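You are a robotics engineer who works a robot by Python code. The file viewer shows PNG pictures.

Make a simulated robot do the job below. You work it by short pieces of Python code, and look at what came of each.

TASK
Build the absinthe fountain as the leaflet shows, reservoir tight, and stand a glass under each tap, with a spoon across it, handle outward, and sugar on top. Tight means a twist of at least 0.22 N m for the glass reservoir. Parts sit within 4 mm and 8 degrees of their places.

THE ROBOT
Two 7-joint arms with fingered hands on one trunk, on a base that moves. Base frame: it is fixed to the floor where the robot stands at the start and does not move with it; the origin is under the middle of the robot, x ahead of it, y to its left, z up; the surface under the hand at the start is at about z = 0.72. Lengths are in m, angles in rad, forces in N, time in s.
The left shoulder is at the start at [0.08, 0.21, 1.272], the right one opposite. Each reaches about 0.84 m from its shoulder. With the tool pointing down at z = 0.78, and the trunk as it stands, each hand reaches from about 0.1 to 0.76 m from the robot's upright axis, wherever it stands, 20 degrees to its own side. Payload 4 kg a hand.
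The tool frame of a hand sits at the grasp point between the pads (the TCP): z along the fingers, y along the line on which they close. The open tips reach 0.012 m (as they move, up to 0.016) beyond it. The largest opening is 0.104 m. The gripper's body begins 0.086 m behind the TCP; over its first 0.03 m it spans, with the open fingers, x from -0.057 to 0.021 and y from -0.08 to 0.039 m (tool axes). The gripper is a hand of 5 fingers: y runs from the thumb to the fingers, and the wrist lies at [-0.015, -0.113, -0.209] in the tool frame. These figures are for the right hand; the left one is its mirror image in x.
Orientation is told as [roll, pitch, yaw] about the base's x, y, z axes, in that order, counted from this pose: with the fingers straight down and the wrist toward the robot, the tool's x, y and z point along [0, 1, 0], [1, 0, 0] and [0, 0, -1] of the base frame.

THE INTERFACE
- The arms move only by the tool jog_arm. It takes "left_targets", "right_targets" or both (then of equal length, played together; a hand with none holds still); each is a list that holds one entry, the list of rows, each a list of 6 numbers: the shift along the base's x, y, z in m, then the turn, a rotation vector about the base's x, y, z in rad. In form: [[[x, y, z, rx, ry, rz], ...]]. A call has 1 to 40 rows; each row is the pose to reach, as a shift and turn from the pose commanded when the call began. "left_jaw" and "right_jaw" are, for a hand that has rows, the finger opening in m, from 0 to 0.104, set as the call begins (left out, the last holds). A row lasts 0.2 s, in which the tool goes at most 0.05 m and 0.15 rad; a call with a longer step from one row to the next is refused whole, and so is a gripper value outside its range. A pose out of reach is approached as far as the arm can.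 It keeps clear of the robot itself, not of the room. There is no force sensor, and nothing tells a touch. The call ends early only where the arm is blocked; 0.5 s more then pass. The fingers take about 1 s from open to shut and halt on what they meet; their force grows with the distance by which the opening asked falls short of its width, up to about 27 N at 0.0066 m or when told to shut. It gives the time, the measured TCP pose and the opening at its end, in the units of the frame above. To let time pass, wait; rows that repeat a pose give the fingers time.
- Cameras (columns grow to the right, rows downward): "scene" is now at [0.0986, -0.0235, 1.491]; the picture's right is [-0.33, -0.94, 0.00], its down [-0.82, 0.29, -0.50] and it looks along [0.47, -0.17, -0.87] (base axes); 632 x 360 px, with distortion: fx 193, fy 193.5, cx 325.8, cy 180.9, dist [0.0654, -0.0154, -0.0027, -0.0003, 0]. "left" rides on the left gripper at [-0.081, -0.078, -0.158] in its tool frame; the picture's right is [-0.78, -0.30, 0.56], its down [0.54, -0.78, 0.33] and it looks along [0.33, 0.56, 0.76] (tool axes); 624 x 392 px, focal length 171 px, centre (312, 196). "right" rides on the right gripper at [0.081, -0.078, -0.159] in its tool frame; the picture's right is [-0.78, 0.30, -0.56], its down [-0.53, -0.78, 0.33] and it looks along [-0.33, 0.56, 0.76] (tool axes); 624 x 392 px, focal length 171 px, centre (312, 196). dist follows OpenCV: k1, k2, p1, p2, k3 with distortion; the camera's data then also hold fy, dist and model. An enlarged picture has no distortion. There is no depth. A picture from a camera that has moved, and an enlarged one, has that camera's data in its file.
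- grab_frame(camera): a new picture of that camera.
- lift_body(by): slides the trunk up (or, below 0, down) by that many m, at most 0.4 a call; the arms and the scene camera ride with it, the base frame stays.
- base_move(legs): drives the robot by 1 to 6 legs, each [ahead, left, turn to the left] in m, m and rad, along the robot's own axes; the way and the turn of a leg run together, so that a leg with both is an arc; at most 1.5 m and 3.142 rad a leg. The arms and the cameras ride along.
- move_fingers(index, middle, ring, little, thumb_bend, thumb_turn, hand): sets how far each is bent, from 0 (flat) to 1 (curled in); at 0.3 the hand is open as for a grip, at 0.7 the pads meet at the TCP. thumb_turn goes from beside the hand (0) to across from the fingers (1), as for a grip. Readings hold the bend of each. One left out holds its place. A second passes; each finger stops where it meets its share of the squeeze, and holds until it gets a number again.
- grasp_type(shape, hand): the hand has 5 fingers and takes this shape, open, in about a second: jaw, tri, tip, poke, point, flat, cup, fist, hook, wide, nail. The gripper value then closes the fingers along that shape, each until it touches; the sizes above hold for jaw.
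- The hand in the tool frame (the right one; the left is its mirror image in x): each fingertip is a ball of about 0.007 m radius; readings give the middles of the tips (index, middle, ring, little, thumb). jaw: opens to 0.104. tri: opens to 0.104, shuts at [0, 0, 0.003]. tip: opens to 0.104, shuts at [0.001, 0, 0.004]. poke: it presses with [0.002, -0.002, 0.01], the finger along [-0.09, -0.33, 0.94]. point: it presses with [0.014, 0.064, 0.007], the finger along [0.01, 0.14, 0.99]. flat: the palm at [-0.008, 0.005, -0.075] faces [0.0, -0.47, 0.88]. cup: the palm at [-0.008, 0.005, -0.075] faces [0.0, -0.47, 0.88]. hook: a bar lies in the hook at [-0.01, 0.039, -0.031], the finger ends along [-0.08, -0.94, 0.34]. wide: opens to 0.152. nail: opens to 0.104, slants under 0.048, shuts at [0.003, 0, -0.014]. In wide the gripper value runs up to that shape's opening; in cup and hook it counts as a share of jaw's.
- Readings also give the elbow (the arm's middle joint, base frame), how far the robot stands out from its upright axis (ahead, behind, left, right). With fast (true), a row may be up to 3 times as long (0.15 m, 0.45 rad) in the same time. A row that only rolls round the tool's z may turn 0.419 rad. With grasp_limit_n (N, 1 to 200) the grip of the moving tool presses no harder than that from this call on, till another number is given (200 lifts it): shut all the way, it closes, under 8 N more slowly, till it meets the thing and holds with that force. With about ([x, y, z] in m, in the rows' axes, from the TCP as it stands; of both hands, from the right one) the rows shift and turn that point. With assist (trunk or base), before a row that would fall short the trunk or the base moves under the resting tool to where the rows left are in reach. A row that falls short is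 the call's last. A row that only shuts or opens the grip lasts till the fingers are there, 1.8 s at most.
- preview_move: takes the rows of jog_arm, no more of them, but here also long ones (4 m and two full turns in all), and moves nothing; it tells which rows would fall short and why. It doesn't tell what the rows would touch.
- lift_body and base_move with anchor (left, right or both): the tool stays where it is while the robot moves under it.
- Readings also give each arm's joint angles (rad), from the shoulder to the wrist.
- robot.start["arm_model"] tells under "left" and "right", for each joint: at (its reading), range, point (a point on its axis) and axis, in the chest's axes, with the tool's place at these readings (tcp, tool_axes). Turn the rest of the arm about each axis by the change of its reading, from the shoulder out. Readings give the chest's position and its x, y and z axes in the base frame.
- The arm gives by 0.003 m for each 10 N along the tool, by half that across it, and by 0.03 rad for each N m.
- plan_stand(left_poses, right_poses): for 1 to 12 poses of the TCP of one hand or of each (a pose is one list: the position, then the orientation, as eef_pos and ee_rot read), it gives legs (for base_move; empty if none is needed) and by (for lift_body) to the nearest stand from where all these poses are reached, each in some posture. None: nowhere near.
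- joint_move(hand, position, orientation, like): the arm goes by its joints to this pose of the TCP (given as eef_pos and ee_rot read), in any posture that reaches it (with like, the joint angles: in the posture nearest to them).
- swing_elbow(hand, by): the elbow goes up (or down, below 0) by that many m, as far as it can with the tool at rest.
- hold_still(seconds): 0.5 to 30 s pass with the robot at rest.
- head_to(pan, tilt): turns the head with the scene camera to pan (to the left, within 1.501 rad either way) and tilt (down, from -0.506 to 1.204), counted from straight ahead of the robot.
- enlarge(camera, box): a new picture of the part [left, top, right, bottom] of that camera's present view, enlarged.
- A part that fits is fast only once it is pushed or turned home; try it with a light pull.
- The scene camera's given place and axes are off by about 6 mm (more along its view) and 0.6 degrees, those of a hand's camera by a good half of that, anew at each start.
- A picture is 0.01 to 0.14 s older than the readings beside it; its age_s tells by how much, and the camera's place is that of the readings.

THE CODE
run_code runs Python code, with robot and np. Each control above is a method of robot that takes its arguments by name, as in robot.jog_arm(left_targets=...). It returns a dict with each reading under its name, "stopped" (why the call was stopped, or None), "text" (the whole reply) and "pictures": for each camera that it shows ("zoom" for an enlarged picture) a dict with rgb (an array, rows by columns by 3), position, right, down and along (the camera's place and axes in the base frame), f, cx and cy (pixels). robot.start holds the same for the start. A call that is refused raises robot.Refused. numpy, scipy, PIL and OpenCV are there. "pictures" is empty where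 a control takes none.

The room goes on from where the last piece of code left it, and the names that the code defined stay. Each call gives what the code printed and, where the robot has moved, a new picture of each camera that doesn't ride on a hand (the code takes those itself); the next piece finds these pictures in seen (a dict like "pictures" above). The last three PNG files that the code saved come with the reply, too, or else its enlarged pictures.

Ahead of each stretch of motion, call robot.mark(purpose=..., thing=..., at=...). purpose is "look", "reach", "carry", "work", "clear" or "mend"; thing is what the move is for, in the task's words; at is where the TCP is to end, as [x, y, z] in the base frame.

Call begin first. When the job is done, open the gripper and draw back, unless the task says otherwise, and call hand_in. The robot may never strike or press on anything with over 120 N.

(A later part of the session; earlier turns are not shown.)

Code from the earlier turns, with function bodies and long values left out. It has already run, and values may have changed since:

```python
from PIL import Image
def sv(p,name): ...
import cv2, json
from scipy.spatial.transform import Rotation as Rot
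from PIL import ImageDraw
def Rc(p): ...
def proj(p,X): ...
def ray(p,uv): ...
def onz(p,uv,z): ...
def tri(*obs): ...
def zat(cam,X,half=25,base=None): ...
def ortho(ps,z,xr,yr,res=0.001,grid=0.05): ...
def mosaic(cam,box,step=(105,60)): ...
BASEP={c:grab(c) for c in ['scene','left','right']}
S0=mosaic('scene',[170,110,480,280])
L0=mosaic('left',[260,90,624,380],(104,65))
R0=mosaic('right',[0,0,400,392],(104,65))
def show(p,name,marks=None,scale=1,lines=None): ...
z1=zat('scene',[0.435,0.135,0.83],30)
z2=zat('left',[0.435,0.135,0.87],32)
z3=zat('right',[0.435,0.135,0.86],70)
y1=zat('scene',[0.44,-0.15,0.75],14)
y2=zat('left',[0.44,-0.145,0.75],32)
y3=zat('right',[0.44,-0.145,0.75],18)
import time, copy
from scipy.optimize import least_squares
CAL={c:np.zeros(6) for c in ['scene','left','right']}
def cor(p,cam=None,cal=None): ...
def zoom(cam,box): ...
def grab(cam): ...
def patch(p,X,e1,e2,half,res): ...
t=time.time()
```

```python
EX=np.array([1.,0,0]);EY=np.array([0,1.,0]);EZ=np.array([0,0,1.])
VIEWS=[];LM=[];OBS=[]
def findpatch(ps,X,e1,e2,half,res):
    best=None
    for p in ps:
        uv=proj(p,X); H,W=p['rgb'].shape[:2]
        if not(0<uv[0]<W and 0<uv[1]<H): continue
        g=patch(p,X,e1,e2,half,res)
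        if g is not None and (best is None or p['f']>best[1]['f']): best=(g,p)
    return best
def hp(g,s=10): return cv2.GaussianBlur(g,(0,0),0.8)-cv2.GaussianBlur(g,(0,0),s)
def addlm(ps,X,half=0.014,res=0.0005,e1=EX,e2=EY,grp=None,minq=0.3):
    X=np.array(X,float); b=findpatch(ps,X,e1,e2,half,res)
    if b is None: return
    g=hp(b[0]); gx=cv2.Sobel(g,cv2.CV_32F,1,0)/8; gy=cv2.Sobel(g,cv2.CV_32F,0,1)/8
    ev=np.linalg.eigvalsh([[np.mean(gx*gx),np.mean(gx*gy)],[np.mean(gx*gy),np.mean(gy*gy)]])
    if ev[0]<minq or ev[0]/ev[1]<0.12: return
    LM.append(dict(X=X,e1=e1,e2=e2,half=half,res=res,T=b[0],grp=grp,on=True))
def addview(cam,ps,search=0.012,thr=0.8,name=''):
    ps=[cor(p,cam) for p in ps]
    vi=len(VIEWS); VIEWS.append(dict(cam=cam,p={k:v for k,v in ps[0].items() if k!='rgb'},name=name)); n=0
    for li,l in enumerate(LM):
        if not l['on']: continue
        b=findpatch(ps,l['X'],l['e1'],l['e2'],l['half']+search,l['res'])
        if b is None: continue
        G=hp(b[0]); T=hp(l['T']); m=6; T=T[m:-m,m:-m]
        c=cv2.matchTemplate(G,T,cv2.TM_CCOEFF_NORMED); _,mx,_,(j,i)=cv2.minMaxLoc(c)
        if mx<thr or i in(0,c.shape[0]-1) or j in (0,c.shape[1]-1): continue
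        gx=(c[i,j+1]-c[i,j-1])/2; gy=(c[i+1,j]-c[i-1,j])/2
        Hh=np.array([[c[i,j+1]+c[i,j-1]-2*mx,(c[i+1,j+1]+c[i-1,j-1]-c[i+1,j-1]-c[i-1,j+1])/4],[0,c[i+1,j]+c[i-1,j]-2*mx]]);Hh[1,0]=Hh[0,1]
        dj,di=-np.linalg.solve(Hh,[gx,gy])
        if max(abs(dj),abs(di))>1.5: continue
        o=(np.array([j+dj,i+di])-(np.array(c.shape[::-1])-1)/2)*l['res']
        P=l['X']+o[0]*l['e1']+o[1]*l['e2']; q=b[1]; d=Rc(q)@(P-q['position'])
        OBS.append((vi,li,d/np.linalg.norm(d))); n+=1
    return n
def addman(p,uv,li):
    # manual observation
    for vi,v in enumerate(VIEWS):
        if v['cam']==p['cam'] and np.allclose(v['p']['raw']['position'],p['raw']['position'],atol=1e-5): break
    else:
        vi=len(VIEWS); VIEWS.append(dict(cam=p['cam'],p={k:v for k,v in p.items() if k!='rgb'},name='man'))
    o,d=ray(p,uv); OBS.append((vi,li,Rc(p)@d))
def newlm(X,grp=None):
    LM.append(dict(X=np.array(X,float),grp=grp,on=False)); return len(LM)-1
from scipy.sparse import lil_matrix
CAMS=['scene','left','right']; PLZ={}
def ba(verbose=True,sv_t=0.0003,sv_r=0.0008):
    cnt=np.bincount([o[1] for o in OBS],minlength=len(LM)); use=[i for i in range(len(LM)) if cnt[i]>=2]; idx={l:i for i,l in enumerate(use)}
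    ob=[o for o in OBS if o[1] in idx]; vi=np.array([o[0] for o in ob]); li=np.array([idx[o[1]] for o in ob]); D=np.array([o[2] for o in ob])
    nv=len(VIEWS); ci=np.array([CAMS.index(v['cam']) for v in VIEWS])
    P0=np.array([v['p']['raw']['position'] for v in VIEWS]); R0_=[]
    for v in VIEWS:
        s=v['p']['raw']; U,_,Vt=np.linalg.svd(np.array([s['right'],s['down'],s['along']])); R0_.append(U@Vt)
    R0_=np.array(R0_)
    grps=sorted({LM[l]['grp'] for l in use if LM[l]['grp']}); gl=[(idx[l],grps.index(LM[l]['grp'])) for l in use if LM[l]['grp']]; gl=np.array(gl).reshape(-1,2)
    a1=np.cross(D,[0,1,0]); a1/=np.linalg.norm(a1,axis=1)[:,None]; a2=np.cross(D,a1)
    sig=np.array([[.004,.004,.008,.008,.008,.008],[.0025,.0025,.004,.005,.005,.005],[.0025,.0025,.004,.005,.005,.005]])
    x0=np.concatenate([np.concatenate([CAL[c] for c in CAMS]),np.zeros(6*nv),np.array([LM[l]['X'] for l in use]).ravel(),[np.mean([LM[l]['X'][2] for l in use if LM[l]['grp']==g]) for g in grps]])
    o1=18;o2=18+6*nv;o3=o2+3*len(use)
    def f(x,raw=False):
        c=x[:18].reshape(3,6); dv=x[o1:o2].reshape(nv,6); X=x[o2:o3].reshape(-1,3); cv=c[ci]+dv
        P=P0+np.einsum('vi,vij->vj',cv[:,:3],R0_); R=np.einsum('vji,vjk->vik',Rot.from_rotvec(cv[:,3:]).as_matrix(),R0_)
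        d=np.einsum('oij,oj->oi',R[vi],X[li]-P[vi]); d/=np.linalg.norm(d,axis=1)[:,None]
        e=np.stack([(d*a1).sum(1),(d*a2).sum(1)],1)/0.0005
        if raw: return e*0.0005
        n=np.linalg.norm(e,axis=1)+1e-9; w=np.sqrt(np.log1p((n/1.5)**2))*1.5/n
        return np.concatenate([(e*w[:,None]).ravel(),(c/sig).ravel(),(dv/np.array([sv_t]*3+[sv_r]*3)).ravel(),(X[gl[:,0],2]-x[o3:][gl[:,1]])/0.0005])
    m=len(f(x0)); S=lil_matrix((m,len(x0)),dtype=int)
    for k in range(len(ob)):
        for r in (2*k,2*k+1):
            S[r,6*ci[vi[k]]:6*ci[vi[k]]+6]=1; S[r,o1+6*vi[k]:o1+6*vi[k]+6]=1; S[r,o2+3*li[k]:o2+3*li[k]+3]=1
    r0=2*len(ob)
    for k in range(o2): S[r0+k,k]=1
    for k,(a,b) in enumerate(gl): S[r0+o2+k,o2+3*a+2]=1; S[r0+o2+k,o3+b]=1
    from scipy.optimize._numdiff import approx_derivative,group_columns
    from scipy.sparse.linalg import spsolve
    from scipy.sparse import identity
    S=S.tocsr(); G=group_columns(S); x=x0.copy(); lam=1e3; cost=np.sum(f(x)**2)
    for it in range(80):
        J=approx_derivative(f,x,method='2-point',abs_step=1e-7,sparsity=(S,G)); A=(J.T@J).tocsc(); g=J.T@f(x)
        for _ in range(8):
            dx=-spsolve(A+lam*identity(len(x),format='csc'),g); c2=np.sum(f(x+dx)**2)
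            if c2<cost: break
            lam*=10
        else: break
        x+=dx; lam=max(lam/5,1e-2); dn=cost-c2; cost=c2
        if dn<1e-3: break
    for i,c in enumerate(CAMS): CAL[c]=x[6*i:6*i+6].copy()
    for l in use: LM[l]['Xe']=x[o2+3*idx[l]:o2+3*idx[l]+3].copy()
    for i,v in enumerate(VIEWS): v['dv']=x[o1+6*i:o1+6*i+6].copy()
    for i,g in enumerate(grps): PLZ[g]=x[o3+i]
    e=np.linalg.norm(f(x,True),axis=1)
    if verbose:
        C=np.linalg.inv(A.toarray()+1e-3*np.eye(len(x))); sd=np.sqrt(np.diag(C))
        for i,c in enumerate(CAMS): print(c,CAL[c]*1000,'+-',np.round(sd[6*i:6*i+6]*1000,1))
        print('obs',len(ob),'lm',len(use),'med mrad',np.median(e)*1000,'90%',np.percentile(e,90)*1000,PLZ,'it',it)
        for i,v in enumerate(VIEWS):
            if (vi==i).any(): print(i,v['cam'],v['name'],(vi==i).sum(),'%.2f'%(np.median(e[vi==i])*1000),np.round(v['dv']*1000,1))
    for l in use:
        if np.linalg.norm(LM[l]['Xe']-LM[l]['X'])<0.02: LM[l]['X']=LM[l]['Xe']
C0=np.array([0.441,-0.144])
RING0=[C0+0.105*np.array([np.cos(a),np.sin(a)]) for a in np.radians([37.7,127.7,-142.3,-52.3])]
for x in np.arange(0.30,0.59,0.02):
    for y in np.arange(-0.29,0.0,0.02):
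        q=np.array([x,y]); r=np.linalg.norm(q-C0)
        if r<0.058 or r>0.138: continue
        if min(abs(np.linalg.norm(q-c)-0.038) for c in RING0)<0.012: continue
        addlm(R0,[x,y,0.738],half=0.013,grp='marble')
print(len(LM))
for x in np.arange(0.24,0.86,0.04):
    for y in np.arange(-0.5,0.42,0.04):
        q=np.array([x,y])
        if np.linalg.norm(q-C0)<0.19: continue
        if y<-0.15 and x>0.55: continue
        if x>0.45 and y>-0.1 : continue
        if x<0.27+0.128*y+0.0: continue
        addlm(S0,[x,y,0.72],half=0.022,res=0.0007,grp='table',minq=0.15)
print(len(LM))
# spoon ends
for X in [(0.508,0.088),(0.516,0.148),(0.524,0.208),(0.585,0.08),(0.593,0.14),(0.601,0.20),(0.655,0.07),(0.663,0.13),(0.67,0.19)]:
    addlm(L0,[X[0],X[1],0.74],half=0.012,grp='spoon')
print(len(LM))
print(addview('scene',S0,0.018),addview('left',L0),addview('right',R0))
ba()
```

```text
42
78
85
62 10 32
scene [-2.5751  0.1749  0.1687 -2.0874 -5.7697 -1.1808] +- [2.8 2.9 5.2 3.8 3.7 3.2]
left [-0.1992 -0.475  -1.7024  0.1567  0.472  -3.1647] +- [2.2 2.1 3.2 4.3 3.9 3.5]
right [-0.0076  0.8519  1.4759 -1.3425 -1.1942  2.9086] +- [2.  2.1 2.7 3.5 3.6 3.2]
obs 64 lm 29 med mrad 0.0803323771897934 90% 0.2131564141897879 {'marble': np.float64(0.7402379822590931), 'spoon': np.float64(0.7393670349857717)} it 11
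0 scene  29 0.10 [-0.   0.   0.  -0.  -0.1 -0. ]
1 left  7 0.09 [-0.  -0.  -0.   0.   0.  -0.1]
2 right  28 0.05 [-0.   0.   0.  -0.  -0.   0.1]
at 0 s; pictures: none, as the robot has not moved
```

```python
AM=robot.start['arm_model']; ST=dict(robot.start)
RD=np.array([[0,1,0],[1,0,0],[0,0,-1.]]).T
def rpy2R(r): return Rot.from_euler('xyz',r).as_matrix()@RD
def R2rpy(R): return Rot.from_matrix(R@RD.T).as_euler('xyz')
def Rz(a): return Rot.from_euler('z',a,degrees=True).as_matrix()
def Ry(a): return Rot.from_euler('y',a,degrees=True).as_matrix()
def Rx(a): return Rot.from_euler('x',a,degrees=True).as_matrix()
def rod(a,t):
    K=np.array([[0,-a[2],a[1]],[a[2],0,-a[0]],[-a[1],a[0],0]]); return np.eye(3)+np.sin(t)*K+(1-np.cos(t))*K@K
KM={}
for h in ['left','right']:
    m=AM[h]; ax=np.array(m['axis'],float); ax/=np.linalg.norm(ax,axis=1)[:,None]
    U,_,Vt=np.linalg.svd(np.array(m['tool_axes']).T)
    KM[h]=dict(q0=np.array(m['at']),ax=ax,pt=np.array(m['point']),tcp=np.array(m['tcp']),R=U@Vt,lim=np.array(m['range']))
def fk(h,q,jac=False):
    k=KM[h]; R=np.eye(3); t=np.zeros(3); A=[];P=[]
    for i in range(7):
        A.append(R@k['ax'][i]); P.append(R@k['pt'][i]+t)
        Ri=rod(k['ax'][i],q[i]-k['q0'][i]); t=t+R@(k['pt'][i]-Ri@k['pt'][i]); R=R@Ri
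    p=R@k['tcp']+t; Rt=R@k['R']; A=np.array(A);P=np.array(P)
    if jac: return p,Rt,np.vstack([np.cross(A,p-P).T,A.T]),P
    return p,Rt,P
def chest(dz=0,dx=0,dy=0,dyaw=0):
    Rch=np.array(ST['chest axes']).T; p=np.array(ST['chest position'])+[dx,dy,dz]
    return p,Rz(dyaw)@Rch
def ik(h,p,R,q,ch=None,it=60,center=0.05):
    cp,cR=ch or chest(); pl=cR.T@(np.array(p)-cp); Rl=cR.T@R; q=np.array(q,float); lim=KM[h]['lim']; mid=lim.mean(1); hw=(lim[:,1]-lim[:,0])/2
    for i in range(it):
        pp,RR,J,_=fk(h,q,True); e=np.concatenate([pl-pp,Rot.from_matrix(Rl@RR.T).as_rotvec()])
        W=np.array([1,1,1,.25,.25,.25]); J=J*W[:,None]; e=e*W
        free=np.ones(7,bool)
        for _ in range(3):
            Jf=J*free; Jp=Jf.T@np.linalg.inv(Jf@Jf.T+1e-5*np.eye(6)); s=(q-mid)/hw
            dq=Jp@e+(np.diag(free*1.)-Jp@Jf)@(-center*4*s**5*(i<it-8))
            bad=((q+dq*0.01<lim[:,0]+0.0005)&(dq<0))|((q+dq*0.01>lim[:,1]-0.0005)&(dq>0))
            if not (bad&free).any(): break
            free&=~bad
        n=np.abs(dq).max()
        if n>0.3: dq*=0.3/n
        q=np.clip(q+dq,lim[:,0],lim[:,1])
        if n<1e-4: break
    pp,RR,P=fk(h,q); ep=np.linalg.norm(pl-pp); er=np.linalg.norm(Rot.from_matrix(Rl@RR.T).as_rotvec())
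    marg=np.min(np.minimum(q-lim[:,0],lim[:,1]-q))
    return q,ep+0.25*er,marg,(P@cR.T+cp)
def pose(h): return np.array(ST[h+'_eef_pos']),rpy2R(ST[h+'_ee_rot'])
for h in ['left','right']:
    cp,cR=chest(); p,R,P=fk(h,ST[h+'_joint angles']); print(cR@p+cp,pose(h)[0],R2rpy(cR@R)); print(P@cR.T+cp)
z1=zat('scene',[0.78,0.2,0.75],18); z2=zat('left',[0.78,0.25,0.75],32); z3=zat('right',[0.78,0.27,0.75],34)
show(z1,'a.png');show(z2,'b.png');show(z3,'c.png')
```

```text
[0.5316 0.1204 1.0114] [0.5337 0.1193 1.0122] [ 0.0009 -0.0008 -0.0004]
[[0.0807 0.2098 1.3406]
 [0.0808 0.2098 1.2706]
 [0.1273 0.2047 1.1937]
 [0.2191 0.1973 1.0039]
 [0.2737 0.1788 1.0833]
 [0.4181 0.1352 1.2206]
 [0.4603 0.1352 1.1648]]
[ 0.3517 -0.241   1.0332] [ 0.3542 -0.2412  1.034 ] [ 0.0018  0.0004 -0.0008]
[[ 0.0807 -0.2102  1.3406]
 [ 0.0808 -0.2102  1.2706]
 [ 0.0976 -0.2094  1.1821]
 [ 0.118  -0.2018  0.9724]
 [ 0.1451 -0.2162  1.0655]
 [ 0.2384 -0.2563  1.2424]
 [ 0.2805 -0.2563  1.1865]]
at 0 s; pictures: a.png, b.png, c.png
```

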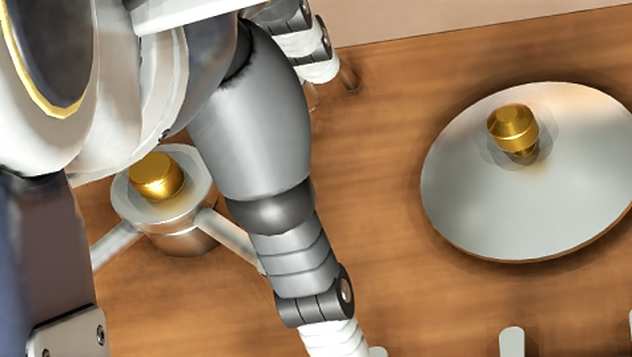

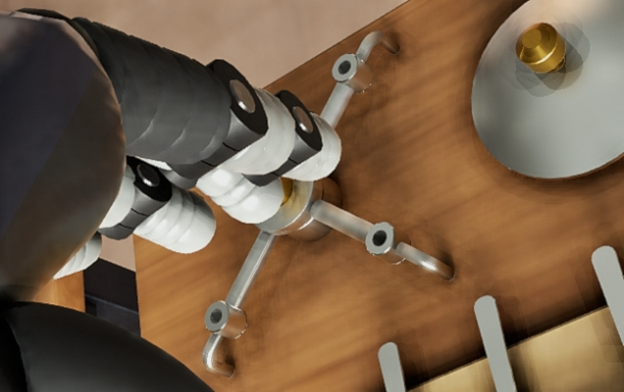

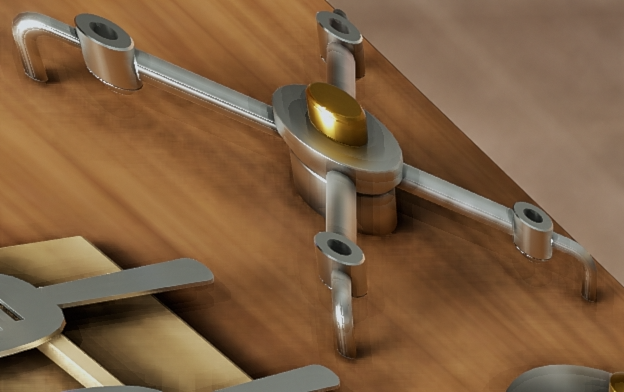

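```python
Hs=[tri((z2,(218,316)),(z3,(102,31))),tri((z2,(379,238)),(z3,(339,247))),tri((z2,(344,67)),(z3,(533,215)))]
for h in Hs: print(h)
zs=np.mean([h[0][2] for h in Hs]); H4=onz(z3,(339,25),zs); print(H4)
print('centre',(Hs[0][0]+Hs[2][0])/2,(Hs[1][0]+H4)/2, np.linalg.norm(Hs[0][0]-Hs[2][0])/2, np.degrees(np.arctan2(*(Hs[2][0]-Hs[0][0])[[1,0]])))
print('stud top',tri((z1,(150,167)),(z3,(329,97))))
print('spout tips',tri((z2,(446,273)),(z3,(346,352))),tri((z2,(225,371)),(z3,(35,76))))
print('lid knob',tri((z1,(510,119)),(z2,(535,46))))
def circ(c,r,n=40): 
    a=np.linspace(0,2*np.pi,n+1); return np.array(c)+r*np.stack([np.cos(a),np.sin(a),0*a],1)
def sq(c,s,ang):
    a=np.radians(ang+45+90*np.arange(5)); return np.array(c)+s/np.sqrt(2)*np.stack([np.cos(a),np.sin(a),0*a],1)
s1=zat('scene',[0.435,0.133,0.92],11); s2=zat('left',[0.435,0.133,0.92],32); s3=zat('right',[0.435,0.133,0.90],32)
Ls=[circ([0.435,0.132,0.914],0.018),sq([0.435,0.132,0.928],0.011,-11)]
show(s1,'a.png',lines=Ls);show(s2,'b.png',lines=Ls);show(s3,'c.png',lines=Ls)
```

```text
(array([0.743 , 0.3255, 0.7582]), [0.0004, 0.0004])
(array([0.7291, 0.2199, 0.7561]), [0.0001, 0.0001])
(array([0.8362, 0.2022, 0.7576]), [0.0002, 0.0002])
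[0.8536 0.3107 0.7573]
centre [0.7896 0.2639 0.7579] [0.7913 0.2653 0.7567] 0.0772555152009255 -52.91165255814445
stud top (array([0.7883, 0.2648, 0.7729]), [0.001, 0.001])
spout tips (array([0.7104, 0.2065, 0.7221]), [0.0001, 0.0001]) (array([0.7376, 0.3592, 0.7162]), [0.0002, 0.0002])
lid knob (array([0.7466, 0.0988, 0.79  ]), [0.0007, 0.0007])
at 0 s; pictures: a.png, b.png, c.png
```

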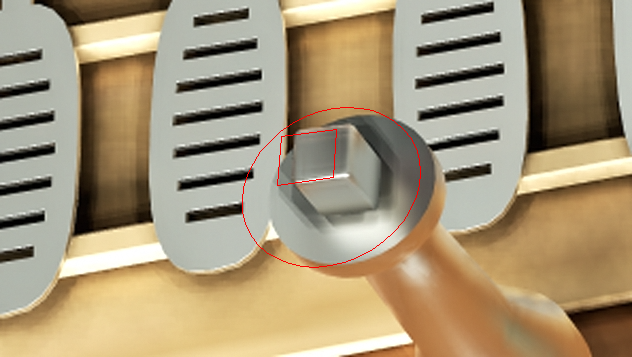

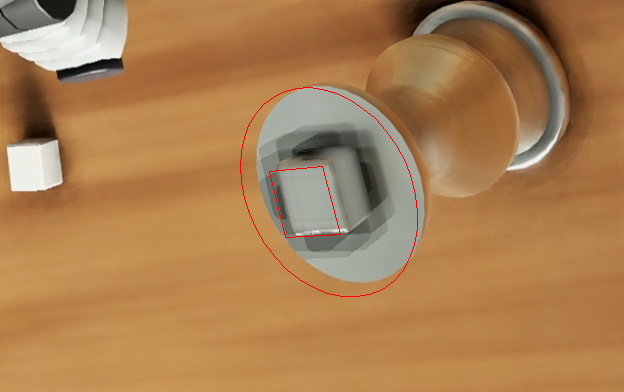

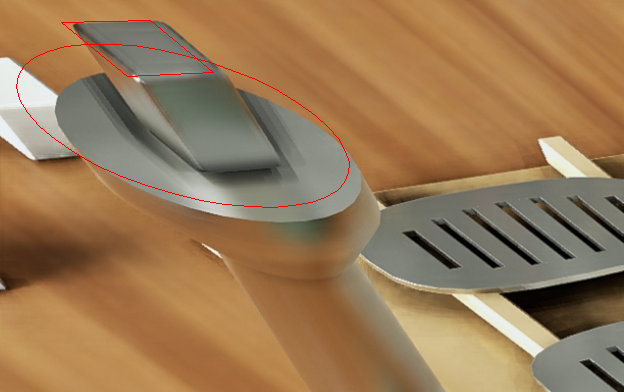

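```python
print(tri((s2,(313,196)),(s3,(146,48)),(s1,(323,152))))
def fitcirc(obs,c0,r0,fixz=None):
    def f(x):
        z=x[2] if fixz is None else fixz
        return np.array([np.linalg.norm(onz(p,uv,z)[:2]-x[:2])-x[3] for p,uvs in obs for uv in uvs]+[1e-6*(x[2]-c0[2])])
    s=least_squares(f,list(c0)+[r0],x_scale=0.001); return s.x,np.round(s.fun*1000,1)
print(fitcirc([(s2,[(258,150),(316,86),(362,282),(290,245),(275,105),(410,250)]),(s3,[(55,105),(285,221),(362,182),(100,74),(150,188)])],[0.435,0.131,0.91],0.0165))
def best(h,p,Rs,ch):
    out=[]
    for R in Rs:
        b=-9
        for q0 in SEED[h]:
            q,e,m,P=ik(h,p,R,q0,ch,it=40)
            v=m if e<0.001 else -e*10
            b=max(b,v)
        out.append(b)
    return np.array(out)
SEED={h:[np.array(ST[h+'_joint angles'])] for h in ['left','right']}
yaws=np.arange(-120,121,30)
t=time.time()
for dx,dyaw,dz in [(0,0,0),(0.05,-7,0),(0.05,-7,-0.1),(0.08,-7,0),(0.08,-7,0.19),(0.05,-7,0.19)]:
    ch=chest(dz,dx,0,dyaw); print('stand',dx,dyaw,dz,yaws)
    for h,nm,p in [('left','spider',(0.79,0.265,0.768)),('left','place',(0.441,-0.144,1.02)),('left','lid',(0.747,0.1,0.78)),('left','lidplace',(0.441,-0.144,1.19)),('right','key',(0.23,-0.66,0.77)),('right','keypl',(0.38,-0.19,1.03)),('right','res',(0.441,-0.144,1.11))]:
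        print('  ',nm.ljust(9),np.round(best(h,p,[Rz(y)@RD for y in yaws],ch),2))
print(time.time()-t)
```

```text
(array([0.4349, 0.1292, 0.9294]), [0.0007, 0.0007, 0.0009])
(array([0.4356, 0.1297, 0.9121, 0.0168]), array([-0.2,  0.1,  0.3,  0.1,  0.1, -0.3,  0.3,  0.3, -0. , -0.2, -0.4,  0. ]))
stand 0 0 0 [-120  -90  -60  -30    0   30   60   90  120]
   spider    [-2.55 -2.11 -1.59 -1.11 -0.81 -0.85 -1.2  -1.7  -2.21]
   place     [ 0.41  0.49  0.47  0.36  0.23  0.16  0.2   0.02 -0.54]
   lid       [-1.97 -1.46 -0.93 -0.5  -0.34 -0.54 -1.   -1.53 -2.01]
   lidplace  [ 0.27  0.4   0.33  0.27  0.32  0.27  0.08 -0.78 -0.69]
   key       [ 0.96  1.16  1.07  0.78  0.57  0.03 -0.38 -0.57 -0.91]
   keypl     [0.35 0.46 0.41 0.08 0.07 0.05 0.42 0.49 0.39]
   res       [0.16 0.34 0.46 0.49 0.44 0.5  0.53 0.45 0.29]
stand 0.05 -7 0 [-120  -90  -60  -30    0   30   60   90  120]
   spider    [-1.85 -1.42 -0.89 -0.38 -0.05 -0.07 -0.43 -0.94 -1.47]
   place     [0.43 0.42 0.35 0.23 0.14 0.24 0.25 0.1  0.  ]
   lid       [-1.23 -0.73 -0.18  0.43  0.57  0.38 -0.25 -0.8  -1.29]
   lidplace  [ 0.38  0.48  0.46  0.33  0.32  0.26  0.1   0.   -0.36]
   key       [ 0.95  1.14  1.04  0.74  0.52  0.22 -0.27 -0.45 -0.94]
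   keypl     [0.36 0.27 0.21 0.06 0.05 0.06 0.4  0.52 0.41]
   res       [0.17 0.32 0.39 0.4  0.36 0.42 0.56 0.48 0.32]
stand 0.05 -7 -0.1 [-120  -90  -60  -30    0   30   60   90  120]
   spider    [-1.51 -1.05 -0.48  0.17  0.56  0.55  0.07 -0.54 -1.1 ]
   place     [ 0.42  0.44  0.27  0.16  0.29  0.29  0.18  0.   -0.3 ]
   lid       [-0.88 -0.35  0.41  0.79  0.9   0.76  0.32 -0.42 -0.94]
   lidplace  [ 0.26  0.39  0.34  0.29  0.27  0.15  0.   -0.55 -1.29]
   key       [ 0.72  0.84  0.73  0.47  0.25  0.2   0.18 -0.05 -0.66]
   keypl     [0.21 0.33 0.33 0.22 0.15 0.24 0.43 0.44 0.3 ]
   res       [ 0.   -0.42  0.    0.12  0.29  0.49  0.5   0.37  0.18]
stand 0.08 -7 0 [-120  -90  -60  -30    0   30   60   90  120]
   spider    [-1.57 -1.14 -0.61 -0.09  0.4   0.38 -0.13 -0.65 -1.18]
   place     [0.43 0.39 0.31 0.19 0.12 0.21 0.25 0.11 0.  ]
   lid       [-0.95 -0.44  0.24  0.67  0.78  0.63  0.07 -0.53 -1.01]
   lidplace  [ 0.41  0.5   0.48  0.27  0.25  0.22  0.08  0.   -0.28]
   key       [ 0.97  1.14  1.    0.69  0.48  0.24 -0.24 -0.38 -1.11]
   keypl     [0.36 0.16 0.07 0.   0.01 0.06 0.3  0.51 0.44]
   res       [0.18 0.31 0.3  0.31 0.26 0.31 0.48 0.5  0.35]
stand 0.08 -7 0.19 [-120  -90  -60  -30    0   30   60   90  120]
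   spider    [-2.61 -2.26 -1.82 -1.39 -1.09 -1.11 -1.43 -1.86 -2.29]
   place     [0.57 0.76 0.91 0.82 0.51 0.25 0.12 0.16 0.07]
   lid       [-2.02 -1.62 -1.17 -0.8  -0.65 -0.85 -1.24 -1.69 -2.08]
   lidplace  [0.43 0.41 0.36 0.25 0.12 0.19 0.25 0.13 0.  ]
   key       [-0.05  0.25  0.09 -0.3  -0.73 -1.12 -1.4  -1.52 -1.69]
   keypl     [0.33 0.4  0.35 0.49 0.44 0.5  0.47 0.08 0.38]
   res       [0.36 0.26 0.03 0.32 0.4  0.44 0.26 0.09 0.43]
stand 0.05 -7 0.19 [-120  -90  -60  -30    0   30   60   90  120]
   spider    [-2.87 -2.51 -2.07 -1.64 -1.34 -1.36 -1.68 -2.12 -2.55]
   place     [ 0.58  0.76  0.92  0.85  0.56  0.31  0.17  0.17 -0.06]
   lid       [-2.28 -1.88 -1.43 -1.05 -0.89 -1.09 -1.48 -1.93 -2.35]
   lidplace  [0.43 0.43 0.4  0.3  0.16 0.23 0.25 0.12 0.  ]
   key       [-0.14  0.16  0.03 -0.31 -0.73 -1.14 -1.43 -1.57 -1.71]
   keypl     [0.39 0.   0.32 0.56 0.51 0.57 0.43 0.1  0.31]
   res       [0.34 0.33 0.08 0.35 0.49 0.52 0.27 0.11 0.38]
13.42318606376648
at 0 s; pictures: none, as the robot has not moved
```

```python
from scipy.spatial.transform import Slerp
CMD={h:pose(h) for h in ['left','right']}
CMD={'left':(np.array(ST['left_eef_pos']),RD.copy()),'right':(np.array(ST['right_eef_pos']),RD.copy())}
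def upd(r):
    for k,v in r.items():
        if k not in('pictures',): ST[k]=v
    return r
def rep(h=None):
    for hh in ([h] if h else ['left','right']):
        p,R=pose(hh); e=p-CMD[hh][0]; er=Rot.from_matrix(R@CMD[hh][1].T).as_rotvec()
        print(hh,p,np.round(np.degrees(ST[hh+'_ee_rot']),1),'w',ST[hh+'_width'],'err mm',np.round(e*1000,1),'deg',np.round(np.degrees(er),2),'q',ST[hh+'_joint angles'])
    print('t',ST['t'],'stopped',ST['stopped'],'chest',ST['chest position'],ST['robot x, y, heading'])
def mkpath(start,wps,v=0.04,w=0.12,smooth=1.5,n=None):
    P=[np.array(start[0],float)];Rs=[start[1]];T=[0]
    for wp in wps:
        p=np.array(wp[0],float); R=wp[1] if len(wp)>1 and wp[1] is not None else Rs[-1]; vv=wp[2] if len(wp)>2 else v
        d=max(np.linalg.norm(p-P[-1])/vv,np.linalg.norm(Rot.from_matrix(R@Rs[-1].T).as_rotvec())/w,1e-3)
        P.append(p);Rs.append(R);T.append(T[-1]+d)
    T=np.array(T);P=np.array(P); sl=Slerp(T,Rot.from_matrix(Rs)); tot=T[-1]+smooth
    if n is None: n=max(1,int(np.ceil(tot-1e-6)))
    out=[]
    for k in range(1,n+1):
        ts=np.clip(tot*k/n-np.linspace(0,smooth,9),0,T[-1])
        out.append((np.array([np.interp(ts,T,P[:,i]).mean() for i in range(3)]),sl(ts).mean().as_matrix()))
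    out[-1]=(P[-1],Rs[-1])
    return out
def torows(h,path):
    p0,R0=CMD[h]
    return [[float(x) for x in np.concatenate([p-p0,Rot.from_matrix(R@R0.T).as_rotvec()])] for p,R in path]
def plan(left=None,right=None,**k):
    W={h:w for h,w in [('left',left),('right',right)] if w}
    n=max(len(mkpath(CMD[h],w,**k)) for h,w in W.items())
    return {h:mkpath(CMD[h],w,n=n,**k) for h,w in W.items()}
def prev(left=None,right=None,**k):
    pl=plan(left,right,**k); r=robot.preview_move(**{h+'_targets':[torows(h,p)] for h,p in pl.items()}); print(len(list(pl.values())[0]),'rows:',r['text'][:600]); return pl
def run(pl,extra={}):
    kw={h+'_targets':[torows(h,p)] for h,p in pl.items()}; kw.update(extra)
    r=upd(robot.jog_arm(**kw))
    for h,p in pl.items(): CMD[h]=p[-1]
    if r['stopped']: print('STOPPED',r['stopped'],r['text'][:500])
    return r
def go(left=None,right=None,lj=None,rj=None,lim=None,extra=None,**k):
    ex=dict(extra or {})
    if lj is not None: ex['left_jaw']=lj
    if rj is not None: ex['right_jaw']=rj
    if lim is not None: ex['grasp_limit_n']=lim
    return run(plan(left,right,**k),ex)
def jaw(h,w,lim=None):
    ex={h+'_jaw':w}
    if lim is not None: ex['grasp_limit_n']=lim
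    return run({h:[CMD[h]]},ex)
def tips(h):
    p,R=pose(h); return np.array(ST[h+'_fingertips'])@R.T+p
def mark(purpose,thing,at): robot.mark(purpose=purpose,thing=thing,at=[float(x) for x in at])
STEM=np.array([0.4353,0.1297,0.9121])
Rs_=Rz(-50)@RD
pl_=STEM-Rs_@np.array([0.0025,0,0])+[0,0,0.05]
Lw=[(pl_,Rs_)]; Rw=[([0.35,-0.52,1.02],Rz(5)@RD)]
prev(Lw,Rw)
mark('reach','stem',pl_)
upd(robot.grasp_type(shape='tri',hand='left')); print(ST['left_fingertips'])
r=go(Lw,Rw,lj=0.06); rep(); print(ST['left_fingertips']); print(r['text']); print(r['pictures'].keys())
```

```text
9 rows: every row is in reach
left fingertips at the last pose, as now bent (base frame): [[0.464, 0.081, 0.959], [0.478, 0.091, 0.958], [0.492, 0.101, 0.962], [0.501, 0.113, 0.981], [0.394, 0.174, 0.96]]
right fingertips at the last pose, as now bent (base frame): [[0.405, -0.508, 1.018], [0.408, -0.525, 1.017], [0.409, -0.542, 1.02], [0.409, -0.557, 1.039], [0.289, -0.525, 1.019]]
[[-0.009, 0.0579, 0.0031], [0.0096, 0.0581, 0.0035], [0.0251, -0.0074, -0.0501], [0.0373, -0.0088, -0.0564], [-0.0007, -0.0589, 0.0019]]
left [0.4293 0.1276 0.9619] [ -0.2   0.  -50. ] w 0.0596 err mm [-4.1 -0.5 -0.2] deg [-0.15  0.18  0.04] q [0.124, 0.264, -0.08, 1.951, 0.531, -1.752, -0.689]
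right [ 0.3491 -0.5175  1.0197] [0.1 0.2 4.6] w 0.1036 err mm [-0.9  2.5 -0.3] deg [ 0.1   0.18 -0.36] q [1.121, 0.614, 0.019, 1.688, 0.644, -1.965, -0.862]
t 4.1 stopped None chest [0.0026, -0.001, 1.271] [0.003, 0.0002, -0.001]
[[-0.0086, 0.0375, 0.0043], [0.009, 0.0372, 0.0039], [0.0245, -0.0075, -0.0548], [0.036, -0.0089, -0.062], [-0.0006, -0.0382, 0.0024]]
t: 4.1
left_eef_pos: [0.4293, 0.1276, 0.9619]
left_ee_rot: [-0.004, 0.0, -0.872]
left_width: 0.0596
left_shape: tri
left_bend: [0.47, 0.47, 0.95, 0.96, 0.47, 1.0]
left_fingertips: [[-0.0086, 0.0375, 0.0043], [0.009, 0.0372, 0.0039], [0.0245, -0.0075, -0.0548], [0.036, -0.0089, -0.062], [-0.0006, -0.0382, 0.0024]]
left_joint angles: [0.124, 0.264, -0.08, 1.951, 0.531, -1.752, -0.689]
left_elbow: [0.1411, 0.2199, 0.9764]
right_eef_pos: [0.3491, -0.5175, 1.0197]
right_ee_rot: [0.002, 0.003, 0.081]
right_width: 0.1036
right_shape: jaw
right_bend: [0.3, 0.3, 0.3, 0.3, 0.3, 0.97]
right_fingertips: [[0.0056, 0.0591, 0.0028], [-0.0111, 0.059, 0.0042], [-0.0281, 0.0591, 0.0006], [-0.0436, 0.0566, -0.0187], [-0.0004, -0.0597, 0.0021]]
right_joint angles: [1.121, 0.614, 0.019, 1.688, 0.644, -1.965, -0.862]
right_elbow: [0.1503, -0.3512, 1.0148]
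left joints allow a turn about the tool's z of: [3.142, -1.745]
right joints allow a turn about the tool's z of: [4.363, -2.618]
trunk travel left (down, up): [-0.647, 0.193]
robot x, y, heading: [0.003, 0.0002, -0.001]
stands out: [0.492, 0.27, 0.281, 0.595]
chest position: [0.0026, -0.001, 1.271]
chest axes: [[1.0, 0.0, -0.0018], [0.0, 1.0, 0.0009], [0.0018, -0.0009, 1.0]]
head pan, tilt: [-0.339, 1.049]
dict_keys([])
at 4 s; pictures: scene
```

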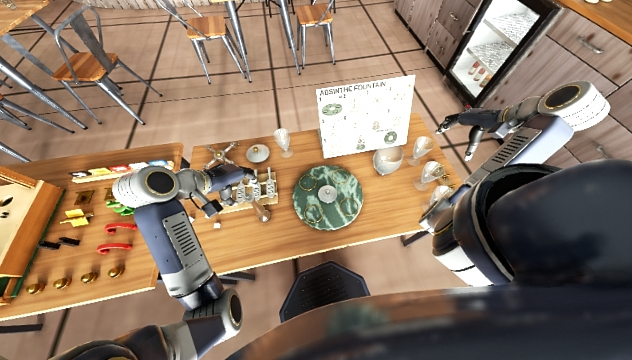

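```python
def sync(h): CMD[h]=pose(h)
a=zoom('scene',[372,124,414,150]); show(a,'a.png'); b=zoom('scene',[340,130,384,156]); show(b,'b.png')
c=zoom('scene',[365,125,475,215]); show(c,'c.png')
```

```text
at 4 s; pictures: a.png, b.png, c.png
```

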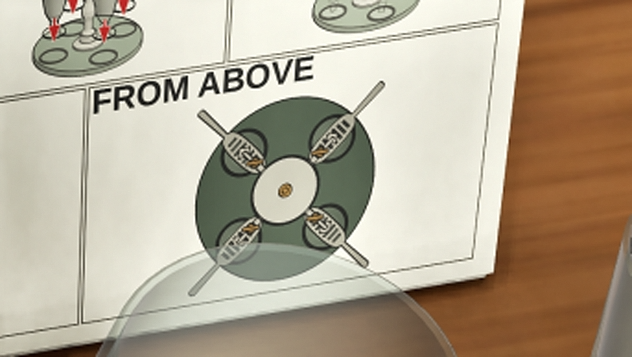

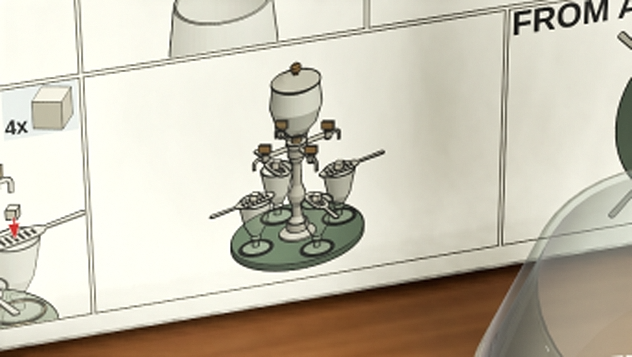

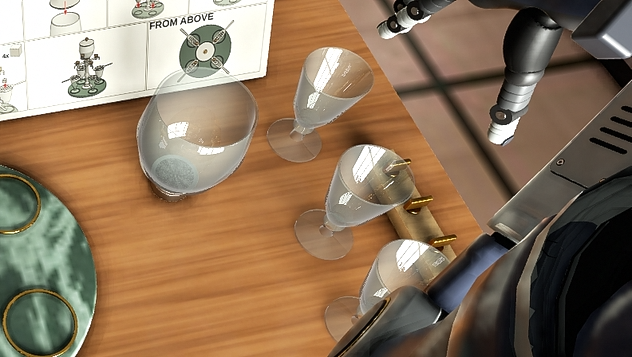

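```python
BL=grab('left');BR=grab('right'); show(BL,'a.png',scale=1.5); show(BR,'b.png',scale=1.5)
```

```text
at 4 s; pictures: a.png, b.png
```

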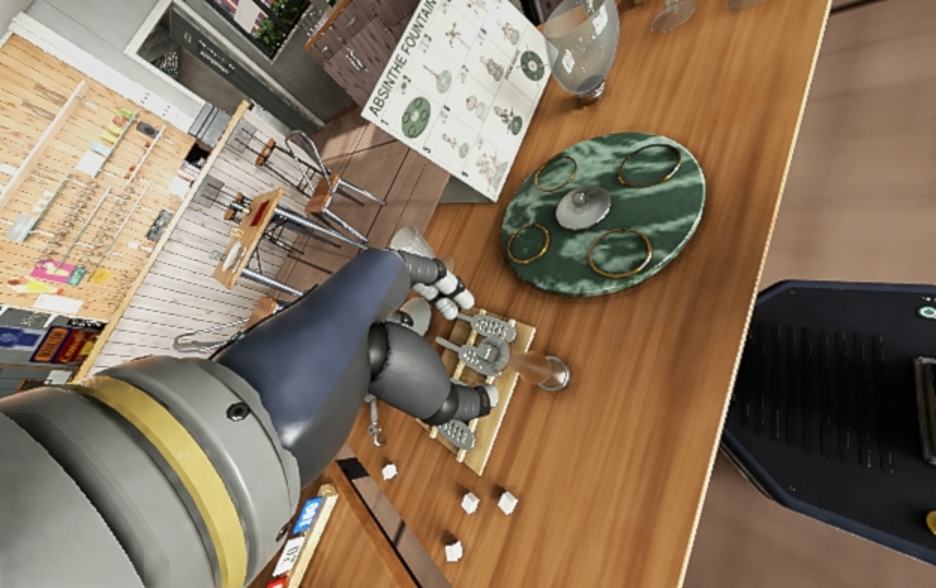

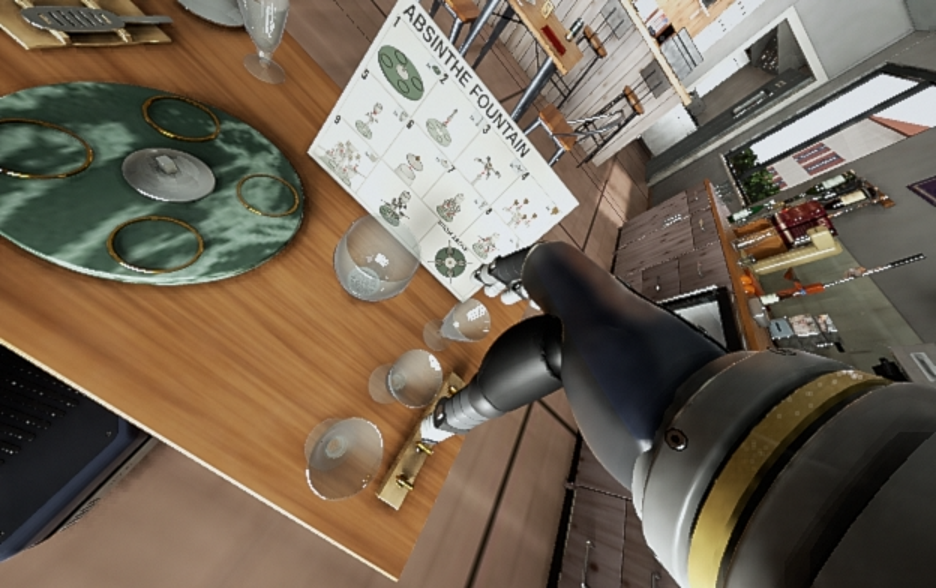

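```python
BS=grab('scene')
def cover(cam,pts,base=None,size=150):
    base=base or grab(cam); H,W=base['rgb'].shape[:2]; w=size; h=size*H/W
    uv=proj(base,np.array(pts)); ok=(uv[:,0]>4)&(uv[:,0]<W-4)&(uv[:,1]>4)&(uv[:,1]<H-4); uv=uv[ok]; ps=[]
    mg=0.17
    while len(uv):
        bst=None
        for c in uv:
            for ox in (-0.3,0,0.3):
                for oy in (-0.3,0,0.3):
                    u=np.clip(c[0]+ox*w,w/2,W-w/2); v=np.clip(c[1]+oy*h,h/2,H-h/2)
                    m=(abs(uv[:,0]-u)<w/2-mg*h)&(abs(uv[:,1]-v)<h/2-mg*h)
                    if bst is None or m.sum()>bst[0].sum(): bst=(m,u,v)
        if bst[0].sum()<2: break
        m,u,v=bst; ps.append(zoom(cam,[u-w/2,v-h/2,u+w/2,v+h/2])); uv=uv[~m]
    return ps
cs={'BL':[(BS,(323,158.5)),(BR,(307.5/1.5,152/1.5)),(BL,(496/1.5,201/1.5))],'TL':[(BS,(316.5,89.5)),(BL,(362/1.5,115/1.5))],'TR':[(BS,(415.5,74.5)),(BR,(579/1.5,204/1.5))],'BR':[(BS,(407,138)),(BR,(463/1.5,302/1.5))]}
LC={k:tri(*v) for k,v in cs.items()}; print(LC)
A_=np.array([v[0] for v in LC.values()]); c_=A_.mean(0); n_=np.linalg.svd(A_-c_)[2][2]
le1=np.cross(n_,EZ); le1/=np.linalg.norm(le1); le1*=-np.sign(le1[1]); le2=np.cross(n_,le1); le2*=-np.sign(le2[2]); print(le1,le2,n_)
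pts=[c_+a*le1+b*le2 for a in np.arange(-0.16,0.161,0.04) for b in np.arange(-0.12,0.121,0.04)]
S1=cover('scene',pts+[l['X'] for l in LM if l['grp']=='marble'],BS,size=110)
n0=len(LM)
for X in pts: addlm(S1,X,half=0.016,res=0.0007,e1=le1,e2=le2,minq=1.0)
print(len(LM)-n0)
PTS=[l['X'] for l in LM if l['on'] and l['grp']!='table']
L1=cover('left',PTS,BL); R1=cover('right',PTS,BR); print(len(S1),len(L1),len(R1))
print(addview('scene',S1,0.008),addview('left',L1,0.01),addview('right',R1,0.01))
ba()
```

```text
{'BL': (array([ 0.6331, -0.1933,  0.7268]), [0.0037, 0.0019, 0.0025]), 'TL': (array([ 0.7845, -0.2177,  0.9846]), [0.0004, 0.0004]), 'TR': (array([ 0.7263, -0.6329,  0.9862]), [0.0008, 0.0008]), 'BR': (array([ 0.5719, -0.6019,  0.7596]), [0.0141, 0.0141])}
[-0.1693 -0.9856  0.    ] [-0.531   0.0912 -0.8425] [-0.8303  0.1426  0.5388]
55
5 5 7
99 85 83
scene [-3.201  -4.3689 -0.1517 -7.9008 -3.1816  1.8811] +- [1.6 1.8 2.2 2.  1.6 1.8]
left [ 1.9364 -0.3162 -0.9145  3.2753  0.1483 -1.6855] +- [1.3 1.1 1.9 1.5 1.6 1.7]
right [ 1.7162  1.0463  2.5837 -4.4518 -3.0683  5.2315] +- [1.5 1.5 2.  1.6 1.6 1.7]
obs 343 lm 100 med mrad 0.11782515366592006 90% 0.3093375330775181 {'marble': np.float64(0.7376982635568231), 'spoon': np.float64(0.7375505672825646), 'table': np.float64(0.7242597151601134)} it 28
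0 scene  38 0.11 [-0.  0. -0. -0. -0.  0.]
1 left  9 0.17 [-0.1 -0.1 -0.1  0.2 -0.1 -0.2]
2 right  32 0.16 [-0.1  0.2  0.2 -0.7 -0.1  0.1]
3 scene  96 0.13 [-0.  -0.1  0.  -0.  -0.  -0. ]
4 left  85 0.12 [ 0.2  0.1  0.1 -0.1  0.1  0.1]
5 right  83 0.09 [ 0.1 -0.1 -0.2  0.6  0.   0.1]
at 4 s; pictures: 140_zoom.png, 141_zoom.png, 142_zoom.png
```

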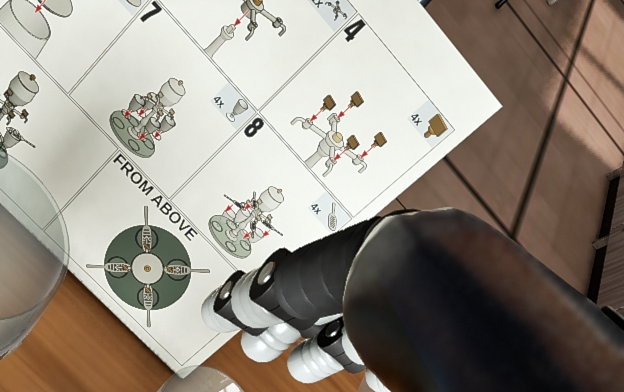

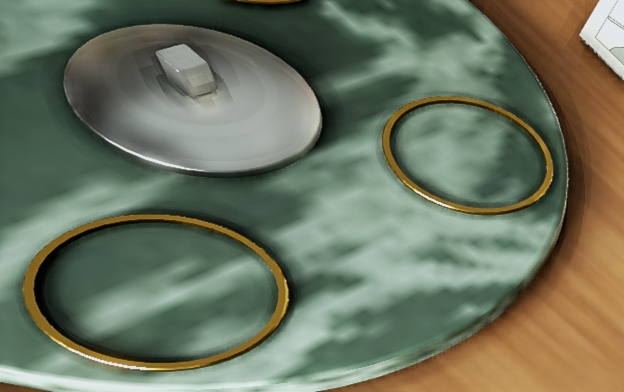

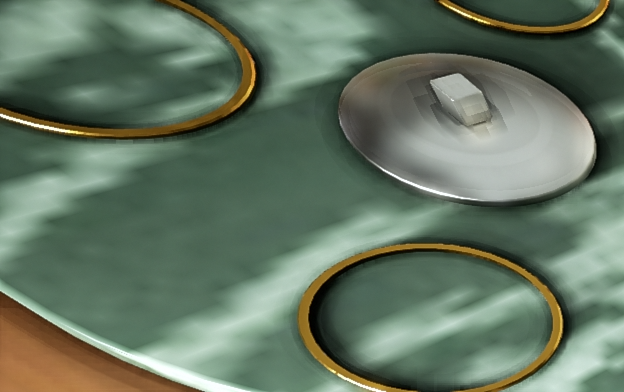

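```python
def C(p): return cor(p)
print(tri((C(s2),(313,196)),(C(s3),(146,48)),(C(s1),(323,152))))
print(fitcirc([(C(s2),[(258,150),(316,86),(362,282),(290,245),(275,105),(410,250)]),(C(s3),[(55,105),(285,221),(362,182),(100,74),(150,188)])],[0.435,0.131,0.91],0.0165))
print('base peg',tri((C(y1),(320,151)),(C(y2),(358,185)),(C(y3),(327,162))))
s4=zat('left',[0.435,0.13,0.90],32)
st=tri((C(s2),(313,196)),(C(s3),(146,48)),(C(s1),(323,152)))[0]
show(s4,'a.png',lines=[circ(st-[0,0,0.0175],0.0168),sq(st,0.011,-11)],marks=tips('left'))
Lp=np.array([l['X'] for l in LM if l['on'] and l['grp'] is None]); cL=Lp.mean(0); nL=np.linalg.svd(Lp-cL)[2][2]; print(cL,nL,np.std((Lp-cL)@nL))
le1=np.cross(nL,EZ); le1/=np.linalg.norm(le1); le1*=-np.sign(le1[1]); le2=np.cross(nL,le1); le2*=-np.sign(le2[2])
def onpl(p,uv,c,n):
    o,d=ray(p,uv); return o+d*((c-o)@n)/(d@n)
Xf=onpl(C(a),(285,190),cL,nL)
def rect(p,X,half,res,name):
    n=int(half/res); s=np.arange(-n,n+1)*res; P=X+s[:,None,None]*le2+s[None,:,None]*le1; uv=proj(p,P).astype(np.float32)
    Image.fromarray(cv2.remap(p['rgb'],uv[...,0],uv[...,1],cv2.INTER_CUBIC)).save(name)
zf=zat('right',Xf,22); rect(zf,Xf,0.045,0.00012,'b.png')
X9=onpl(C(BR),(340/1.5,160/1.5),cL,nL); zf=zat('right',X9,26); rect(zf,X9,0.05,0.00014,'c.png')
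```

```text
(array([0.4359, 0.1274, 0.9299]), [0.0004, 0.0004, 0.0003])
(array([0.4363, 0.1275, 0.9128, 0.0167]), array([-0.2, -0.1,  0.3,  0.1,  0. , -0.4,  0.3,  0.4,  0.1, -0.1, -0.5,  0. ]))
Traceback (most recent call last):
  File "code19", line 5, in <module>
    print('base peg',tri((C(y1),(320,151)),(C(y2),(358,185)),(C(y3),(327,162))))
                          ~^^^^
  File "code19", line 2, in C
    def C(p): return cor(p)
                     ~~~^^^
  File "code10", line 10, in cor
    cam=cam or p['cam']; c=CAL[cam] if cal is None else cal
               ~^^^^^^^
KeyError: 'cam'
at 4 s; pictures: none, as the robot has not moved
```

```python
y1=cor(y1,'scene');y2=cor(y2,'left');y3=cor(y3,'right')
print('base peg',tri((C(y1),(320,151)),(C(y2),(358,185)),(C(y3),(327,162))))
s4=zat('left',[0.435,0.13,0.90],32)
st=tri((C(s2),(313,196)),(C(s3),(146,48)),(C(s1),(323,152)))[0]
show(s4,'a.png',lines=[circ(st-[0,0,0.0172],0.0168),sq(st,0.011,-11)],marks=tips('left'))
Lp=np.array([l['X'] for l in LM if l['on'] and l['grp'] is None]); cL=Lp.mean(0); nL=np.linalg.svd(Lp-cL)[2][2]; print(cL,nL,np.std((Lp-cL)@nL))
le1=np.cross(nL,EZ); le1/=np.linalg.norm(le1); le1*=-np.sign(le1[1]); le2=np.cross(nL,le1); le2*=-np.sign(le2[2])
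def onpl(p,uv,c,n):
    o,d=ray(p,uv); return o+d*((c-o)@n)/(d@n)
Xf=onpl(C(a),(285,190),cL,nL)
def rect(p,X,half,res,name):
    n=int(half/res); s=np.arange(-n,n+1)*res; P=X+s[:,None,None]*le2+s[None,:,None]*le1; uv=proj(p,P).astype(np.float32)
    Image.fromarray(cv2.remap(p['rgb'],uv[...,0],uv[...,1],cv2.INTER_CUBIC)).save(name)
zf=zat('right',Xf,22); rect(zf,Xf,0.045,0.00012,'b.png')
X9=onpl(C(BR),(340/1.5,160/1.5),cL,nL); zf=zat('right',X9,26); rect(zf,X9,0.05,0.00014,'c.png')
```

```text
base peg (array([ 0.4399, -0.1465,  0.7693]), [0.0004, 0.0007, 0.0004])
[ 0.6818 -0.422   0.8633] [-0.8517  0.1201  0.51  ] 0.0022976645605929827
at 4 s; pictures: a.png, b.png, c.png
```

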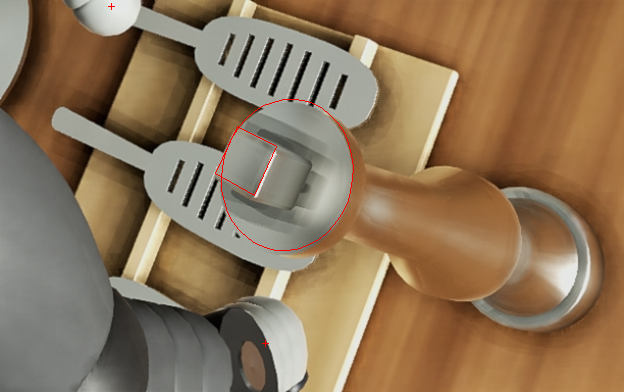

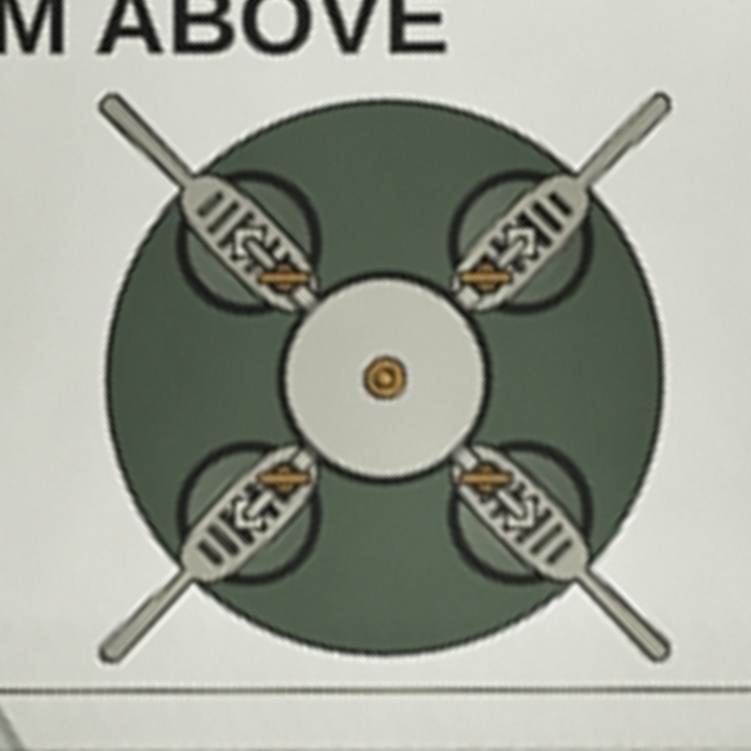

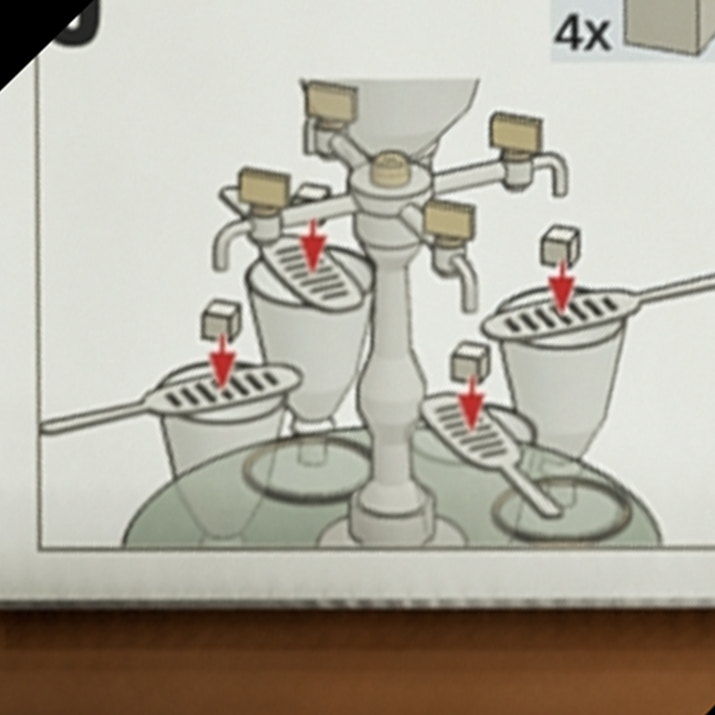

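```python
sync('left'); sync('right')
STEM=np.array([0.4361,0.1275,0.9128])
g=STEM+[0,0,0.001]
mark('reach','stem',g)
go([(g+[0,0,0.025],Rs_),(g,Rs_,0.02)]); rep('left')
jaw('left',0.0); rep('left'); print(ST['left_fingertips'],tips('left'))
s5=zat('left',[0.436,0.1275,0.87],48)
show(s5,'a.png',lines=[circ(STEM,0.0168),sq(st,0.011,-11)],marks=tips('left'))
s6=zat('scene',[0.436,0.1275,0.85],26)
show(s6,'b.png',lines=[circ(STEM,0.0168),sq(st,0.011,-11)],marks=tips('left'))
```

```text
left [0.4371 0.1281 0.9143] [  0.3   0.3 -49.9] w 0.0596 err mm [1.  0.6 0.5] deg [ 0.44 -0.08  0.09] q [0.126, 0.185, -0.086, 1.848, 0.506, -1.592, -0.785]
t 5.4 stopped None chest [0.0025, -0.001, 1.271] [0.003, 0.0002, -0.001]
left [0.4384 0.1275 0.9142] [  0.3   0.3 -49.9] w 0.0247 err mm [2.3 0.  0.4] deg [ 0.44 -0.08  0.09] q [0.126, 0.187, -0.086, 1.848, 0.504, -1.595, -0.782]
t 7.5 stopped None chest [0.0024, -0.0012, 1.271] [0.003, 0.0002, -0.001]
[[-0.0086, 0.0186, 0.0038], [0.0098, 0.0175, 0.0046], [0.0257, -0.0079, -0.06], [0.0361, -0.007, -0.0657], [0.0001, -0.0207, 0.0021]] [[0.4438 0.1078 0.9103]
 [0.4572 0.1205 0.9096]
 [0.4529 0.1496 0.9744]
 [0.4614 0.1556 0.9801]
 [0.4251 0.1434 0.9122]]
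at 7 s; pictures: scene, a.png, b.png
```

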